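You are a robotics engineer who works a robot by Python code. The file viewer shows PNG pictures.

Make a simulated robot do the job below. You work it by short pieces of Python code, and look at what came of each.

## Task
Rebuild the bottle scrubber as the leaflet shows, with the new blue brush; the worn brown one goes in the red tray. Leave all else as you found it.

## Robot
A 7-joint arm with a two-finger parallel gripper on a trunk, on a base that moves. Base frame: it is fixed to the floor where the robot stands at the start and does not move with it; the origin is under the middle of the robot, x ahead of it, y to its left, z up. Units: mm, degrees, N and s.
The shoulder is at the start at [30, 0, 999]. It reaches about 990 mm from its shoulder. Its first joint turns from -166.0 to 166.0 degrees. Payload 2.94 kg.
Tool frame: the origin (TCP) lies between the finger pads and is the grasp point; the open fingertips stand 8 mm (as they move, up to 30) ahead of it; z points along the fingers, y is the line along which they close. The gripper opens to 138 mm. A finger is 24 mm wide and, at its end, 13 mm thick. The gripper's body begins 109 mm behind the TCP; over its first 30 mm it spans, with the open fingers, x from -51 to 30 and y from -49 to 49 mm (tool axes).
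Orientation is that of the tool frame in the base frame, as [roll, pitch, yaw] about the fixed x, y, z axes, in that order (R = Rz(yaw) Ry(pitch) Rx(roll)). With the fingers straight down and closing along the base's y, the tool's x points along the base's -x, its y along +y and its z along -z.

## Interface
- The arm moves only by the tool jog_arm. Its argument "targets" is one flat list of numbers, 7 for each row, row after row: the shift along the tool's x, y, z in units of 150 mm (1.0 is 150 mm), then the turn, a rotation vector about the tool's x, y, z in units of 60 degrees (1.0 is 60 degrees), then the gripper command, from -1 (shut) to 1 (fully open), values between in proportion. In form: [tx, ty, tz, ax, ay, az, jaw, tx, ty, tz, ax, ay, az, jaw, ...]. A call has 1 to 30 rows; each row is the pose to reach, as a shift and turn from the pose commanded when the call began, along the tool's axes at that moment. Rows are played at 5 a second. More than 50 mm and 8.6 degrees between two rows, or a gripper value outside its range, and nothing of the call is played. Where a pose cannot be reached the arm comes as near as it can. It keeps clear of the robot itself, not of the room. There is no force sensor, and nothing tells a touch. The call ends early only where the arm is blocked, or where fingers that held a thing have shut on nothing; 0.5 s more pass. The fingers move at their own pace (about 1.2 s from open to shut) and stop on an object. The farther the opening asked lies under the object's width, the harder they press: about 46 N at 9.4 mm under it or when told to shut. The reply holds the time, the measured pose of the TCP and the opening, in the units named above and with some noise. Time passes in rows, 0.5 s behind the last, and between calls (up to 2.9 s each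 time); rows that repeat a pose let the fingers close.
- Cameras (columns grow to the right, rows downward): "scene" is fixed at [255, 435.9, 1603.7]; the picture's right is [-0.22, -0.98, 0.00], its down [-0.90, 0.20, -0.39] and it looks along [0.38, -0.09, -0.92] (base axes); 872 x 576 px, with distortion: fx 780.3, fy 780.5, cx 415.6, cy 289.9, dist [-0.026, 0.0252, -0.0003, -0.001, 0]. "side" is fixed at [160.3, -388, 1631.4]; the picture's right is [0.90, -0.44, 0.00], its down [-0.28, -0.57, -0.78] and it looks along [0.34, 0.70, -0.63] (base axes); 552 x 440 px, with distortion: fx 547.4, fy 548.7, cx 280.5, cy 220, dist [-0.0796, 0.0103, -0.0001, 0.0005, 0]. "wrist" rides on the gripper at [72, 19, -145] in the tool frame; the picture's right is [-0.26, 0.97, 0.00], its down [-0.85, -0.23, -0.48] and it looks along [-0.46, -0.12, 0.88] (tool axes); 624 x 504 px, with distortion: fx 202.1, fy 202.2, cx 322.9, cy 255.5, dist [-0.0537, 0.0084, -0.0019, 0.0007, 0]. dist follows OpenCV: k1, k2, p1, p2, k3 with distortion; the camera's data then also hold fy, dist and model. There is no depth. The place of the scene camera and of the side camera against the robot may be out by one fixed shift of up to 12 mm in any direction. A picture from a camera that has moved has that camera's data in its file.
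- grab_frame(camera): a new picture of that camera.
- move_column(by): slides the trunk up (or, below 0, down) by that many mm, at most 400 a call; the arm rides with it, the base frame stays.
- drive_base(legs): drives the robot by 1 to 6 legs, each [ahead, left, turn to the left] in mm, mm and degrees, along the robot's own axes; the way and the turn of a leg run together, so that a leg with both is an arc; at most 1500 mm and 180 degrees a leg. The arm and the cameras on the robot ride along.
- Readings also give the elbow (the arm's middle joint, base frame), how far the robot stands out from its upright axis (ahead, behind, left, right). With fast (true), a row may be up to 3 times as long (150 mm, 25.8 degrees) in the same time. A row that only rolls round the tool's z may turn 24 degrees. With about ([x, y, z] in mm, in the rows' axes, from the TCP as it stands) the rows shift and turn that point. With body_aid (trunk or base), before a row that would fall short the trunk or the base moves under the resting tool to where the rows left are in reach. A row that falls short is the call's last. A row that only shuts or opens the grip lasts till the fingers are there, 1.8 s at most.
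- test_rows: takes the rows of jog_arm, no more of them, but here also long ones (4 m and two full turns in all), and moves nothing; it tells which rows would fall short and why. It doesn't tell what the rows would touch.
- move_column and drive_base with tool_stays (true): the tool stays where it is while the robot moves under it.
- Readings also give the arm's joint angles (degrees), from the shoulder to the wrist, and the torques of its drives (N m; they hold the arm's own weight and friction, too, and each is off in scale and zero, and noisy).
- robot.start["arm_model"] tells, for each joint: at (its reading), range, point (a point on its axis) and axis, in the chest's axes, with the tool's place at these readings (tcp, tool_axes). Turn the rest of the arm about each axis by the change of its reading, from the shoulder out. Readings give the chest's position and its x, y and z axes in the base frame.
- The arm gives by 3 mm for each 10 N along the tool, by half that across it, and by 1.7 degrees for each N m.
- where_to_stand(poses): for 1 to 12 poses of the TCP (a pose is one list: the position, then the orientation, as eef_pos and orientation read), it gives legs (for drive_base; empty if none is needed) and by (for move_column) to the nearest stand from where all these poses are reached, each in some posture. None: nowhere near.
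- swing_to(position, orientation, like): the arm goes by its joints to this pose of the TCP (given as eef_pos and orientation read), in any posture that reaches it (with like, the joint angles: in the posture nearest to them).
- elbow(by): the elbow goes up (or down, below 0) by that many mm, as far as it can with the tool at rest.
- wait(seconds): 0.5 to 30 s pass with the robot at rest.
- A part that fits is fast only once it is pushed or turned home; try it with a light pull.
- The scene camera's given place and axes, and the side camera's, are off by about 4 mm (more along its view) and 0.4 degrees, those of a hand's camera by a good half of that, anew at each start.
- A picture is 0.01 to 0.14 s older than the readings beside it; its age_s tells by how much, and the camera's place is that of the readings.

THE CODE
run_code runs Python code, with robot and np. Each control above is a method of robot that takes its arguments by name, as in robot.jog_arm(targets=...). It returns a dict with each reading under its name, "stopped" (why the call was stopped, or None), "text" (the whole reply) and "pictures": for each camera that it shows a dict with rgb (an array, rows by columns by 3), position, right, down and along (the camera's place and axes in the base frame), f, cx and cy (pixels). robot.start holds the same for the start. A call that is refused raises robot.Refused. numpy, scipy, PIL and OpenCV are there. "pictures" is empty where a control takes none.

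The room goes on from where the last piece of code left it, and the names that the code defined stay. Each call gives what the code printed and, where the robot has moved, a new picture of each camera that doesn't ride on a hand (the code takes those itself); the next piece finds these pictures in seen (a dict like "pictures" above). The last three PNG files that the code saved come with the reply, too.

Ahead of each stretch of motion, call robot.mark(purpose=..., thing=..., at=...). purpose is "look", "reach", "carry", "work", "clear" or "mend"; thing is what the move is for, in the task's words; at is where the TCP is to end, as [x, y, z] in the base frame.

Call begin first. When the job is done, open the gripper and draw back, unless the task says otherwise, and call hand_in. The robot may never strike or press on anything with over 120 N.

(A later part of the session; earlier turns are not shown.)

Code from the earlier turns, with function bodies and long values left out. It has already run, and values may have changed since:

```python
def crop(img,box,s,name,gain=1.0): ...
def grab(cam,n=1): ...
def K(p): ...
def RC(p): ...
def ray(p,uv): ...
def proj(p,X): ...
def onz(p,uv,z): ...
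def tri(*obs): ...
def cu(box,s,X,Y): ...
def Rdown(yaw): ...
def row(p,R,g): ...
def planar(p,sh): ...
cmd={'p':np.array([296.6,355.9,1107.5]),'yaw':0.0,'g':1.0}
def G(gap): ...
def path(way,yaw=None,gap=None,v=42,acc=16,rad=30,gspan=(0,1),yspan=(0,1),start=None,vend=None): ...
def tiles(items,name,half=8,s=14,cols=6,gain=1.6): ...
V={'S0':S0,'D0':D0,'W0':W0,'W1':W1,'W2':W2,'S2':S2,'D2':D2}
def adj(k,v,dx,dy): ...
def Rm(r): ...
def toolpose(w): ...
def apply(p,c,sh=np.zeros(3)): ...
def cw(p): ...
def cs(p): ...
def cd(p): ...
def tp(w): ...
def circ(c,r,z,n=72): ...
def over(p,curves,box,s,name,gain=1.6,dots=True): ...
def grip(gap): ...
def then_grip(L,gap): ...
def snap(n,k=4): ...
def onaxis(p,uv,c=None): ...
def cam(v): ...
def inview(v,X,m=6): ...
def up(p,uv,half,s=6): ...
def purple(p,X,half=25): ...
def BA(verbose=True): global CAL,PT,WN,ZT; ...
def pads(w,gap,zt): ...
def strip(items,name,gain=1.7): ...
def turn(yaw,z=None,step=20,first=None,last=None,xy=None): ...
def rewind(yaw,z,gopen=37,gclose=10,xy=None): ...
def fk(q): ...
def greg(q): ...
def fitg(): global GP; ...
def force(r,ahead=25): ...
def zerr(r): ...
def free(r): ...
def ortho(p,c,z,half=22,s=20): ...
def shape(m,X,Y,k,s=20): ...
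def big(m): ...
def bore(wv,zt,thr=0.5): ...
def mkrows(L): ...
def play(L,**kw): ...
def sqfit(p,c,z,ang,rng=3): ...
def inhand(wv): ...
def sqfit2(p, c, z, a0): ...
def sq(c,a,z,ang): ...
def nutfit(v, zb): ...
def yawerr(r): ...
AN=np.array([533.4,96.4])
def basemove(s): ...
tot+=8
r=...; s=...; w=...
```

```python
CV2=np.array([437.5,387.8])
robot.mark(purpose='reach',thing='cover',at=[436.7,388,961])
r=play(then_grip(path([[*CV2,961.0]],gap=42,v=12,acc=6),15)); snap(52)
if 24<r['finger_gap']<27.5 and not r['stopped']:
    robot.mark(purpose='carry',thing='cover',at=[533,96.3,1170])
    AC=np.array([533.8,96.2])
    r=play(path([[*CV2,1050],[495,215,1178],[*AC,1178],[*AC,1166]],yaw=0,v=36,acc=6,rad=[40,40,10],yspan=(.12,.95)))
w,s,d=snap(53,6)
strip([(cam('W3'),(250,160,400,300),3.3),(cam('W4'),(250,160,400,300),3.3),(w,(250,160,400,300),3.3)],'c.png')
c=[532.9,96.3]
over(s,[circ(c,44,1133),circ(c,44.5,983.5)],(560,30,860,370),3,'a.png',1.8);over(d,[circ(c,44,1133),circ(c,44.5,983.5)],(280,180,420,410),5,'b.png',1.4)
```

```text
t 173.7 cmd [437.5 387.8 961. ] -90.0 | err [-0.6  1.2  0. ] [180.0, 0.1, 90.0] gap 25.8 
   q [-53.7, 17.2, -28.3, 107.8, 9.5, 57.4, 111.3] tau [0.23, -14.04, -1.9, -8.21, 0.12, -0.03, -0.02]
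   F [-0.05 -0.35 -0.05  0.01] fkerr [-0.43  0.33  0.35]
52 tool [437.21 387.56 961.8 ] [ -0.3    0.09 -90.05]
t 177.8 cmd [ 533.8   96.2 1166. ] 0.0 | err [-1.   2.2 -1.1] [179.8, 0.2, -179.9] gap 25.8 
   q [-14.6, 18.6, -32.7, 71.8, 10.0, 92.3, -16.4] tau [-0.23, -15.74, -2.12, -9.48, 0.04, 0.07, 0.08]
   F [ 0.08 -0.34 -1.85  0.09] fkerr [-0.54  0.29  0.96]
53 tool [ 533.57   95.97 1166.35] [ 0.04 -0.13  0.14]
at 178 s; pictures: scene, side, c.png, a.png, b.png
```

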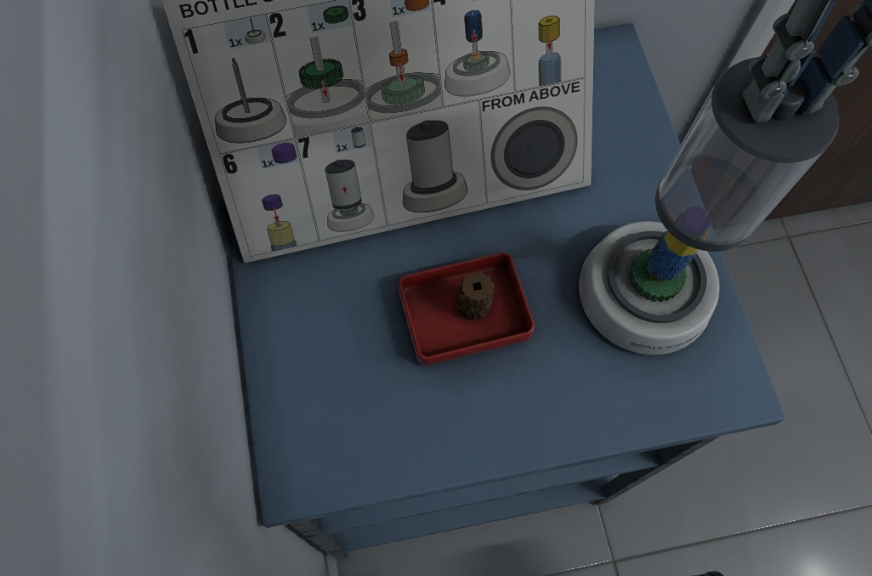

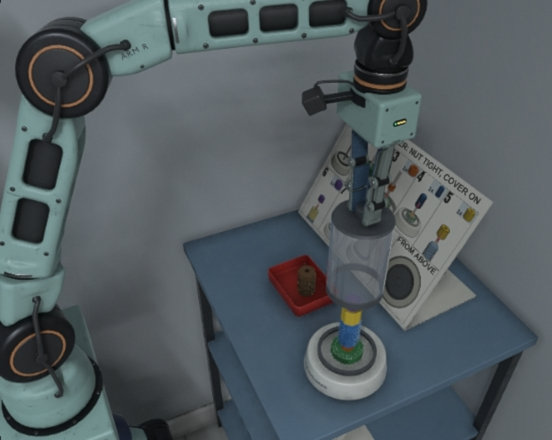

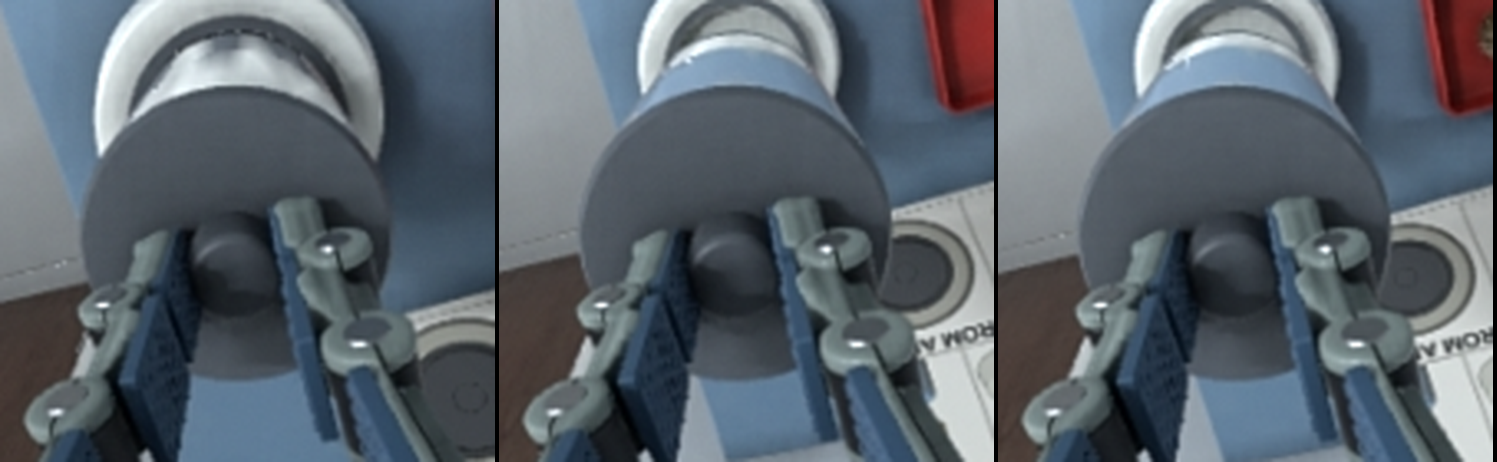

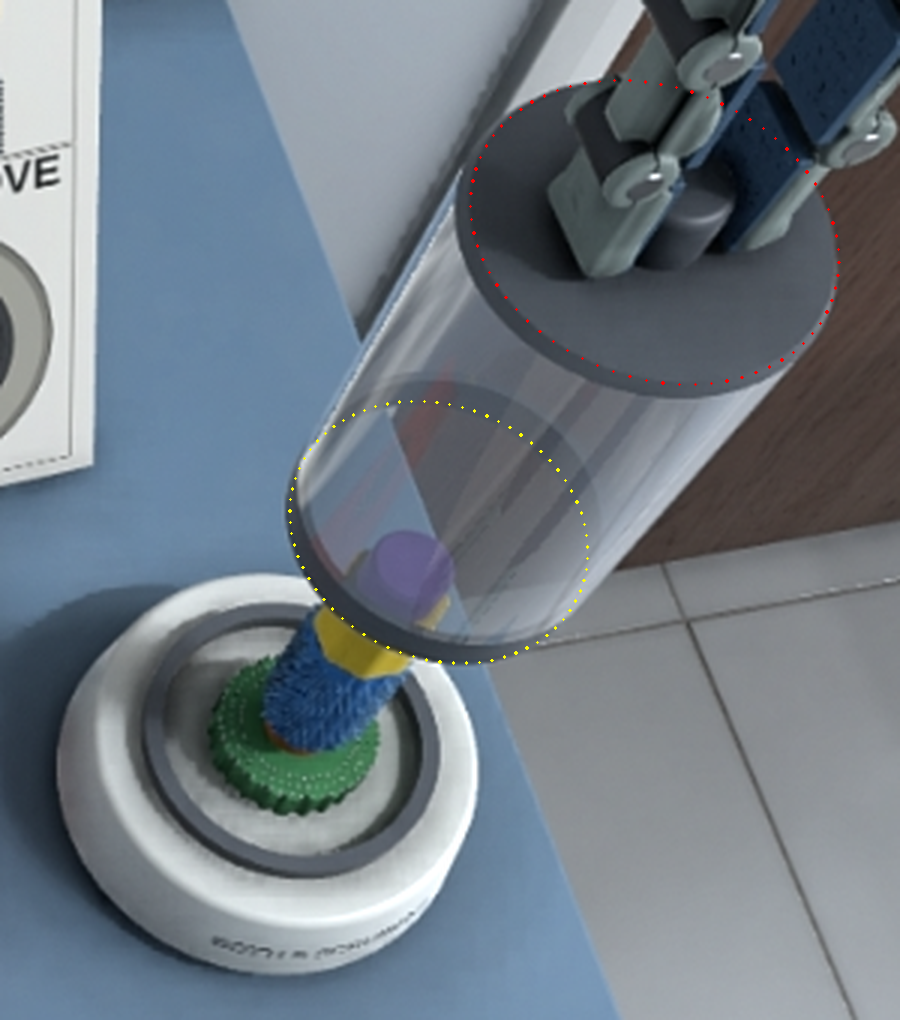

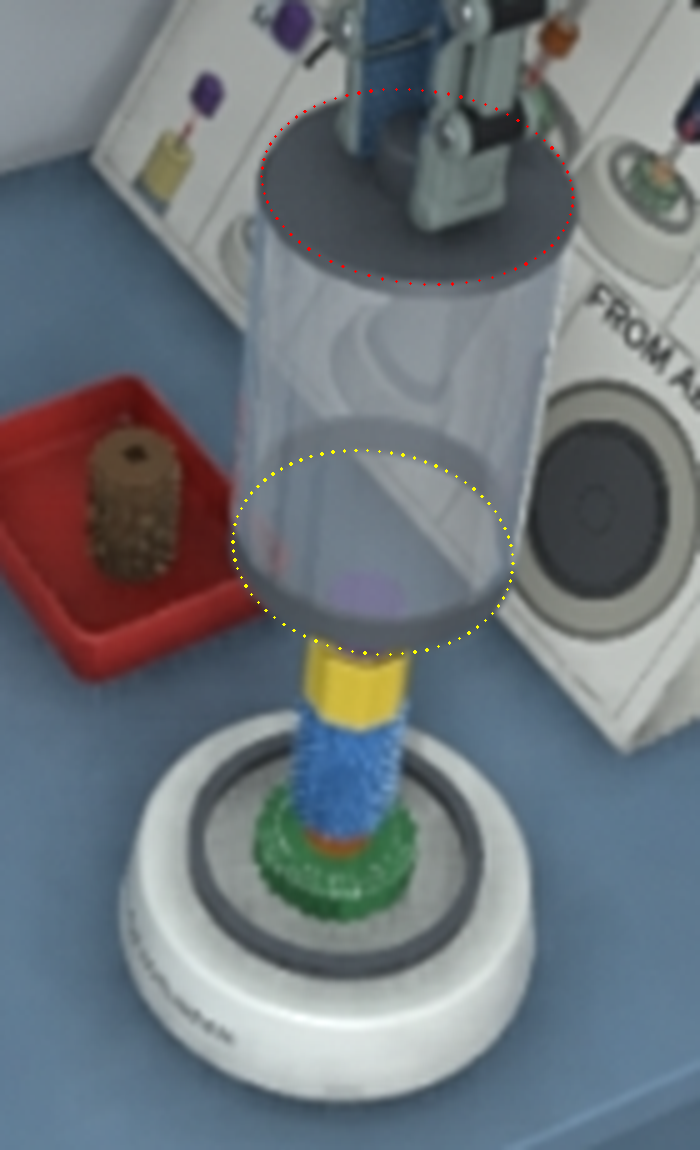

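```python
AC=np.array([533.9,95.9])
robot.mark(purpose='carry',thing='cover',at=[533.3,96.2,1006])
L=path([[*AC,1024]],v=28,acc=7,vend=3); L+=path([[*AC,1008.5]],v=4,acc=4,start=L[-1])
r=play(L)
if force(r)[2]<3.5 and not r['stopped']:
    robot.mark(purpose='work',thing='cover',at=[533.3,96.2,1005])
    r=play(path([[*AC,1003.0]],v=3,acc=3))
w,s,d=snap(54,6)
strip([(cam('S3'),(570,160,770,360),3.5),(s,(570,160,770,360),3.5)],'a.png',1.9)
strip([(cam('D3'),(300,260,400,405),6),(d,(300,260,400,405),6)],'b.png',1.4)
strip([(cam('W3'),(250,140,400,300),4),(w,(250,140,400,300),4)],'c.png')
```

```text
t 180.9 cmd [ 533.9   95.9 1008.5] 0.0 | err [-1.7 -0.2 -1.4] [179.8, 0.2, 180.0] gap 25.8 
   q [-14.7, 21.0, -30.1, 94.6, 11.3, 67.3, -18.2] tau [-0.34, -16.21, -2.18, -9.42, 0.0, 0.14, 0.02]
   F [ 0.26 -0.39 -2.61  0.01] fkerr [-1.08 -0.1   0.52]
t 181.7 cmd [ 533.9   95.9 1003. ] 0.0 | err [-2.   1.4  2.8] [179.8, 0.3, 180.0] gap 25.8 
   q [-14.6, 21.2, -30.0, 94.8, 11.5, 66.9, -18.3] tau [-0.92, -11.97, -0.92, -6.83, 0.46, 0.2, 0.02]
   F [-0.15 -1.93  5.93  0.02] fkerr [-0.51  0.17  3.2 ]
54 tool [ 533.04   96.71 1005.95] [ 0.2  -0.25 -0.  ]
at 182 s; pictures: scene, side, a.png, b.png, c.png
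```

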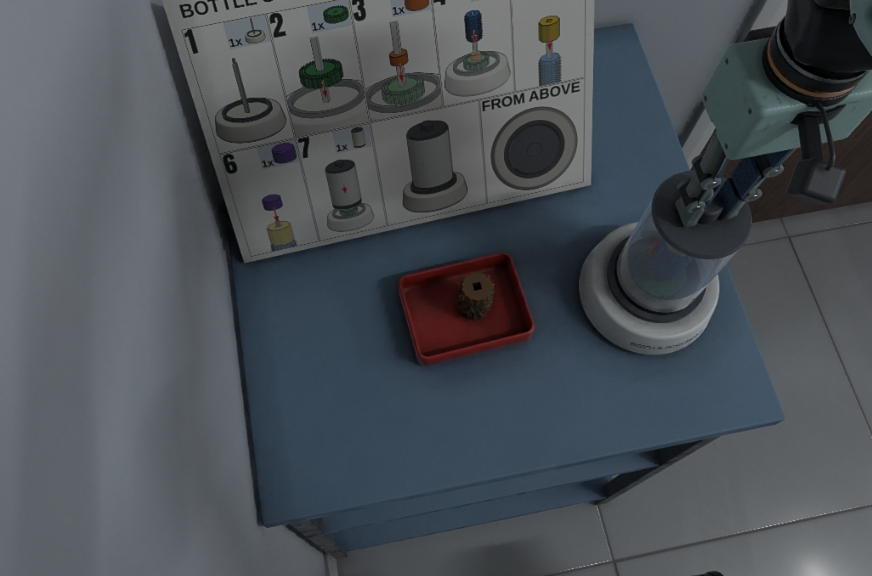

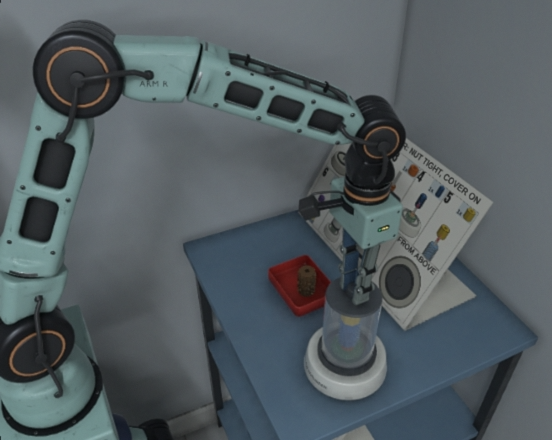

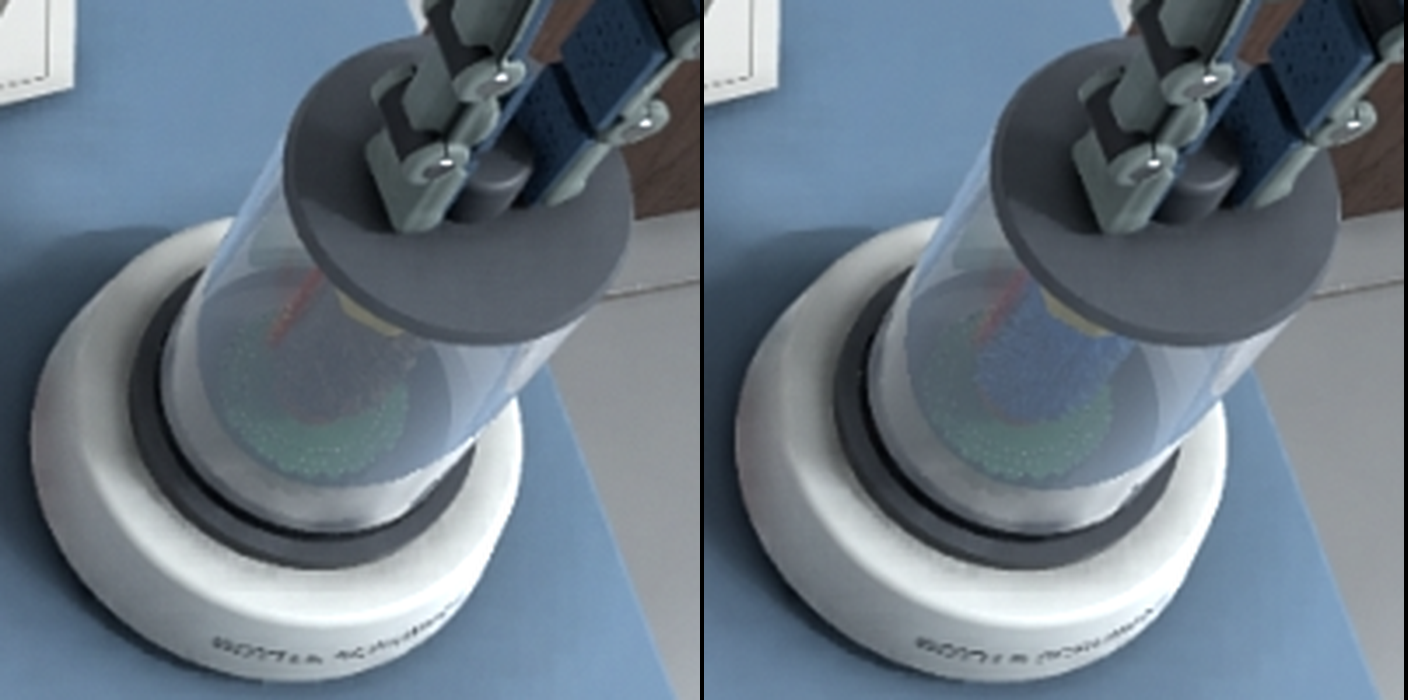

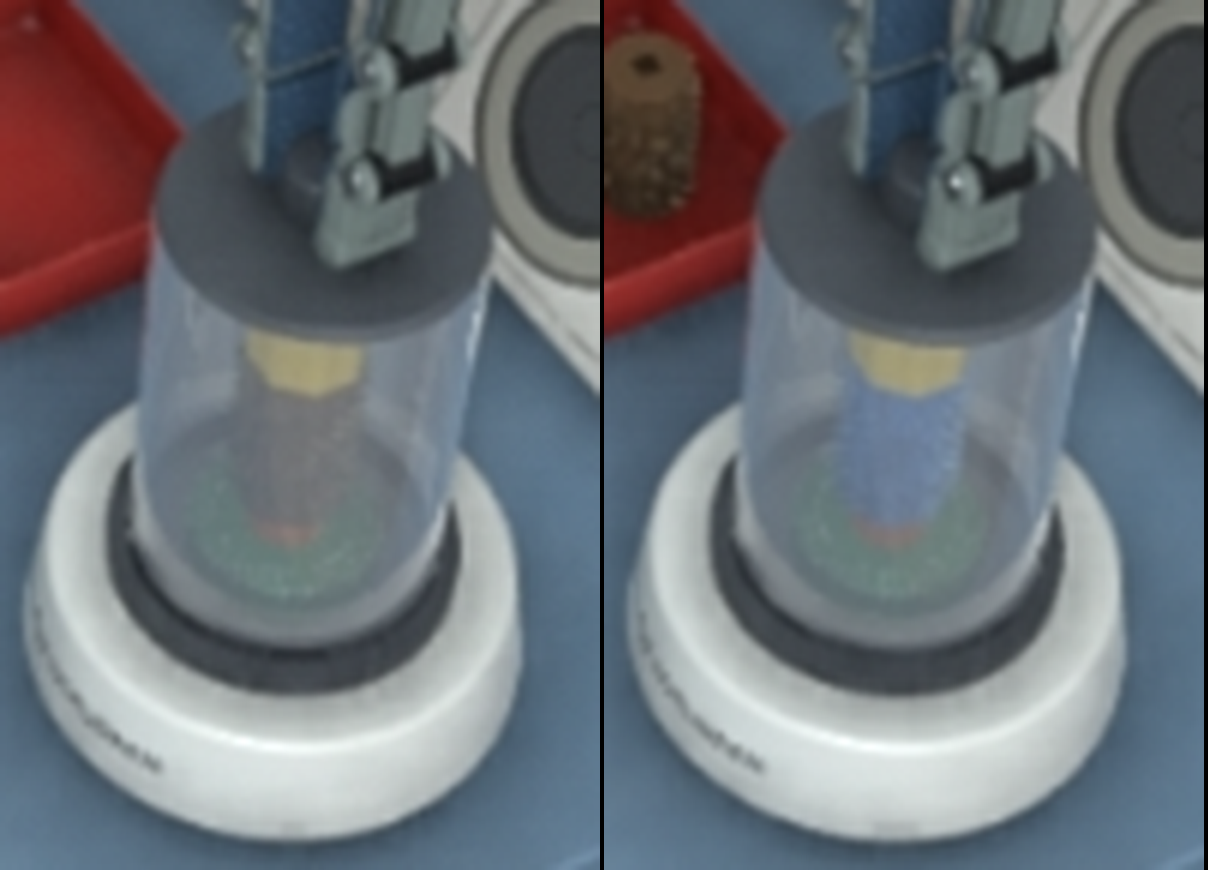

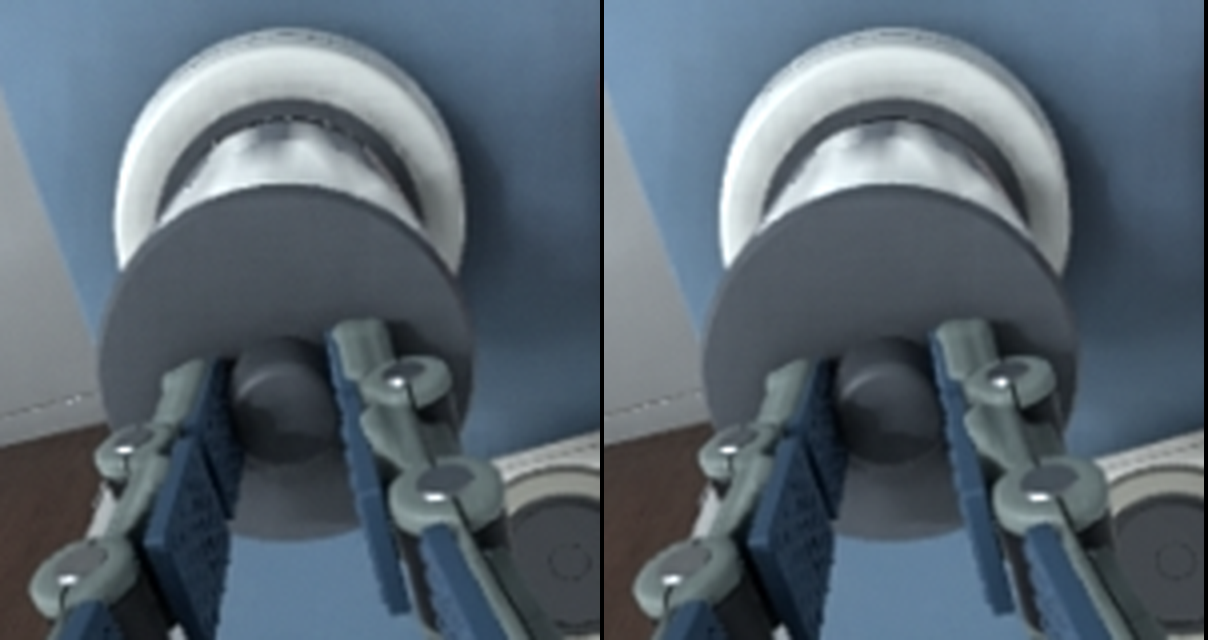

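```python
robot.mark(purpose='clear',thing='cover',at=[440,70,1110])
L=[(np.array([*AC,1005.3]),0,G(27)),(np.array([*AC,1005.3]),0,G(48))]
L+=path([[*AC,1085],[440,70,1110]],gap=138,v=32,acc=8,rad=30,start=L[-1],gspan=(.15,.9))
r=play(L)
w,s,d=snap(55,6)
strip([(cam('S2'),(380,150,780,380),1.8),(s,(380,150,780,380),1.8)],'a.png',1.9)
strip([(cam('D0'),(255,235,400,405),5),(d,(255,235,400,405),5)],'b.png',1.4)
```

```text
t 184.6 cmd [ 440.   70. 1110.] 0.0 | err [0.6 0.  0. ] [179.9, 0.3, 180.0] gap 137.9 
   q [-15.6, 2.3, -31.3, 99.3, 1.3, 78.6, -15.9] tau [0.32, -9.51, -0.6, -8.63, 0.11, 0.17, -0.06]
   F [ 0.33 -0.47  0.84 -0.03] fkerr [-0.96  0.01  0.64]
55 tool [ 438.97   69.62 1109.72] [-0.01 -0.25  0.05]
at 185 s; pictures: scene, side, a.png, b.png
```

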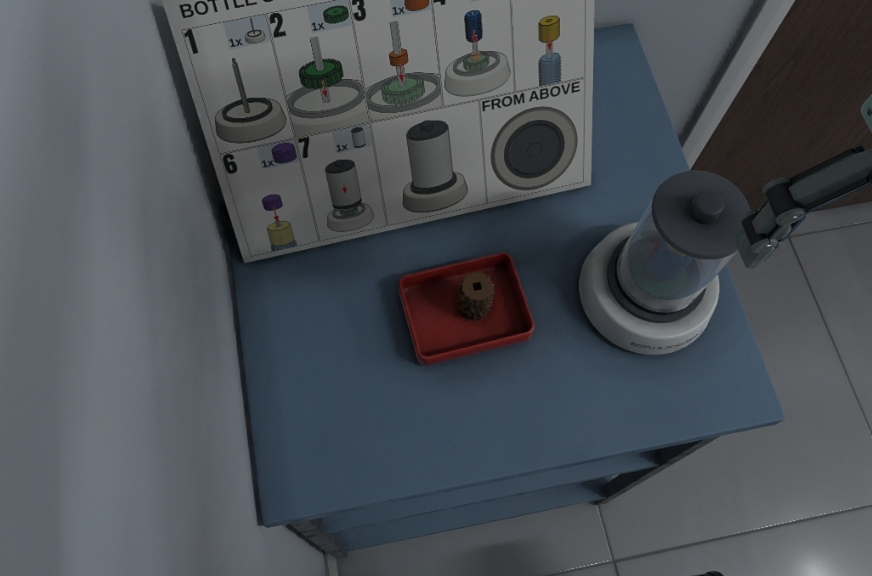

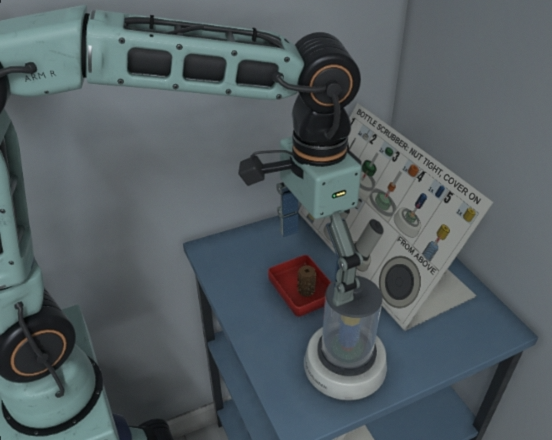

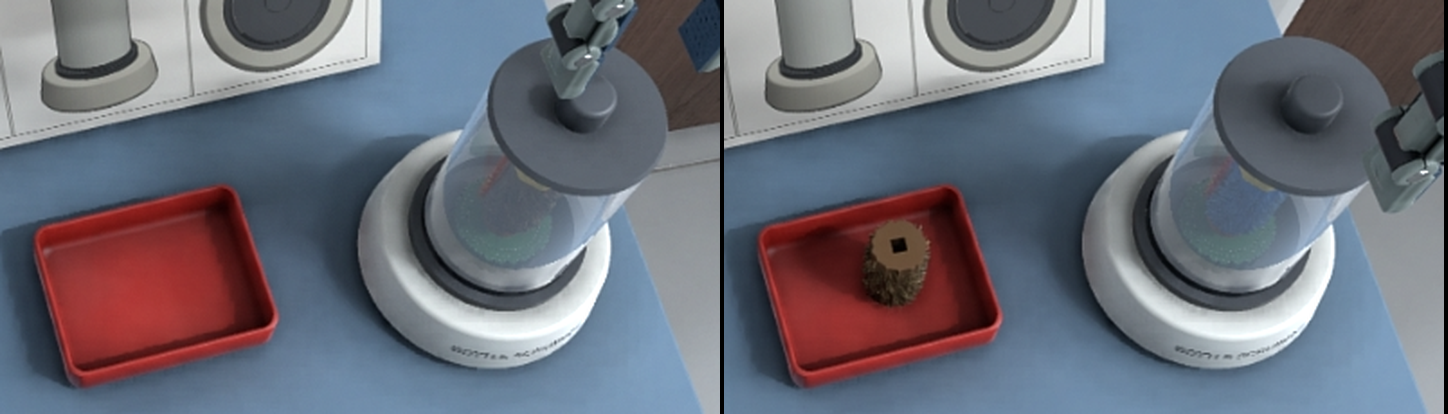

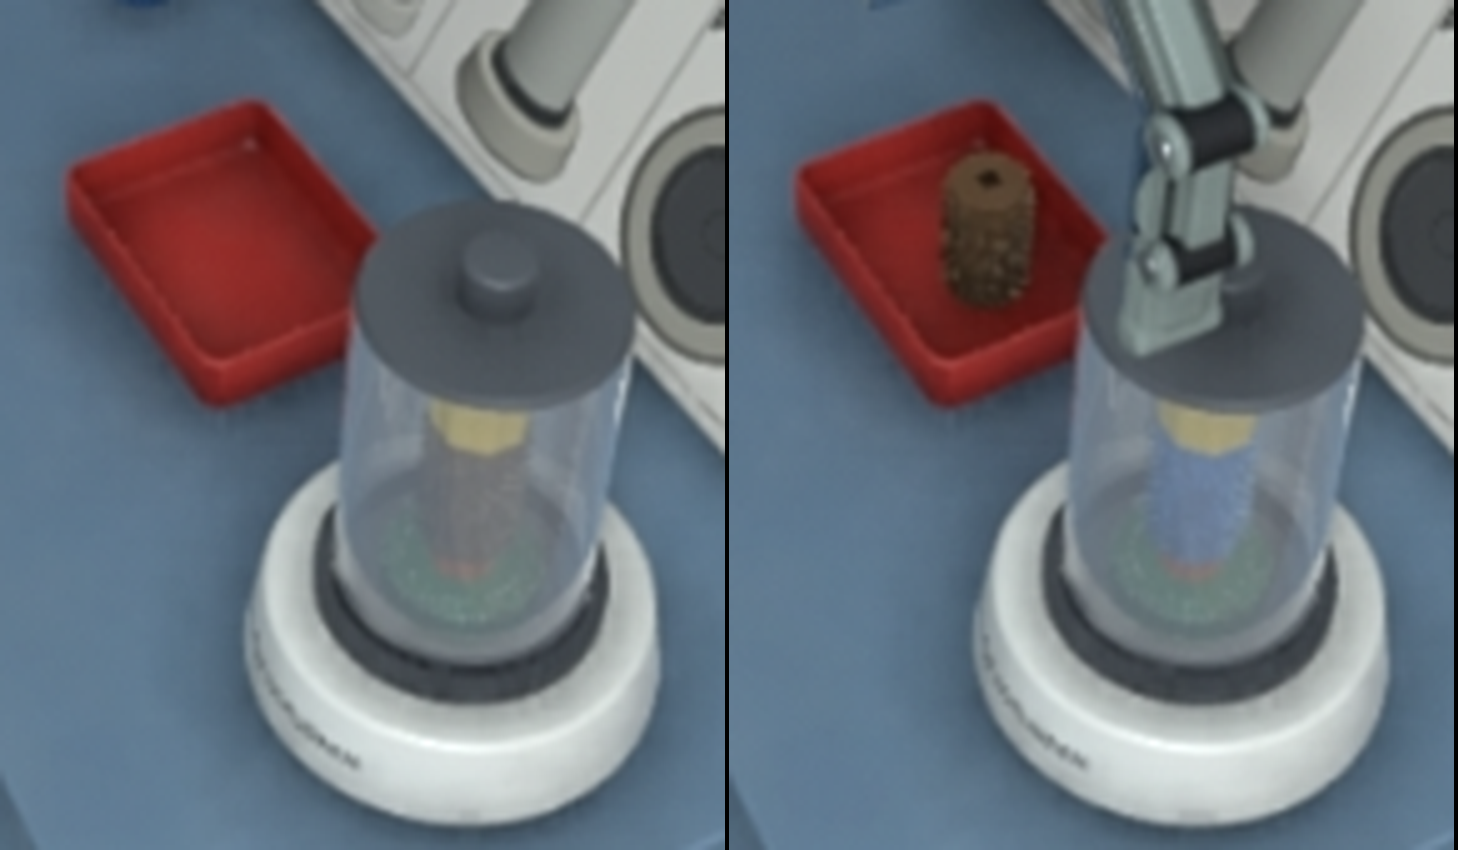

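Request:
hand_in()

```text
Handed in.
```

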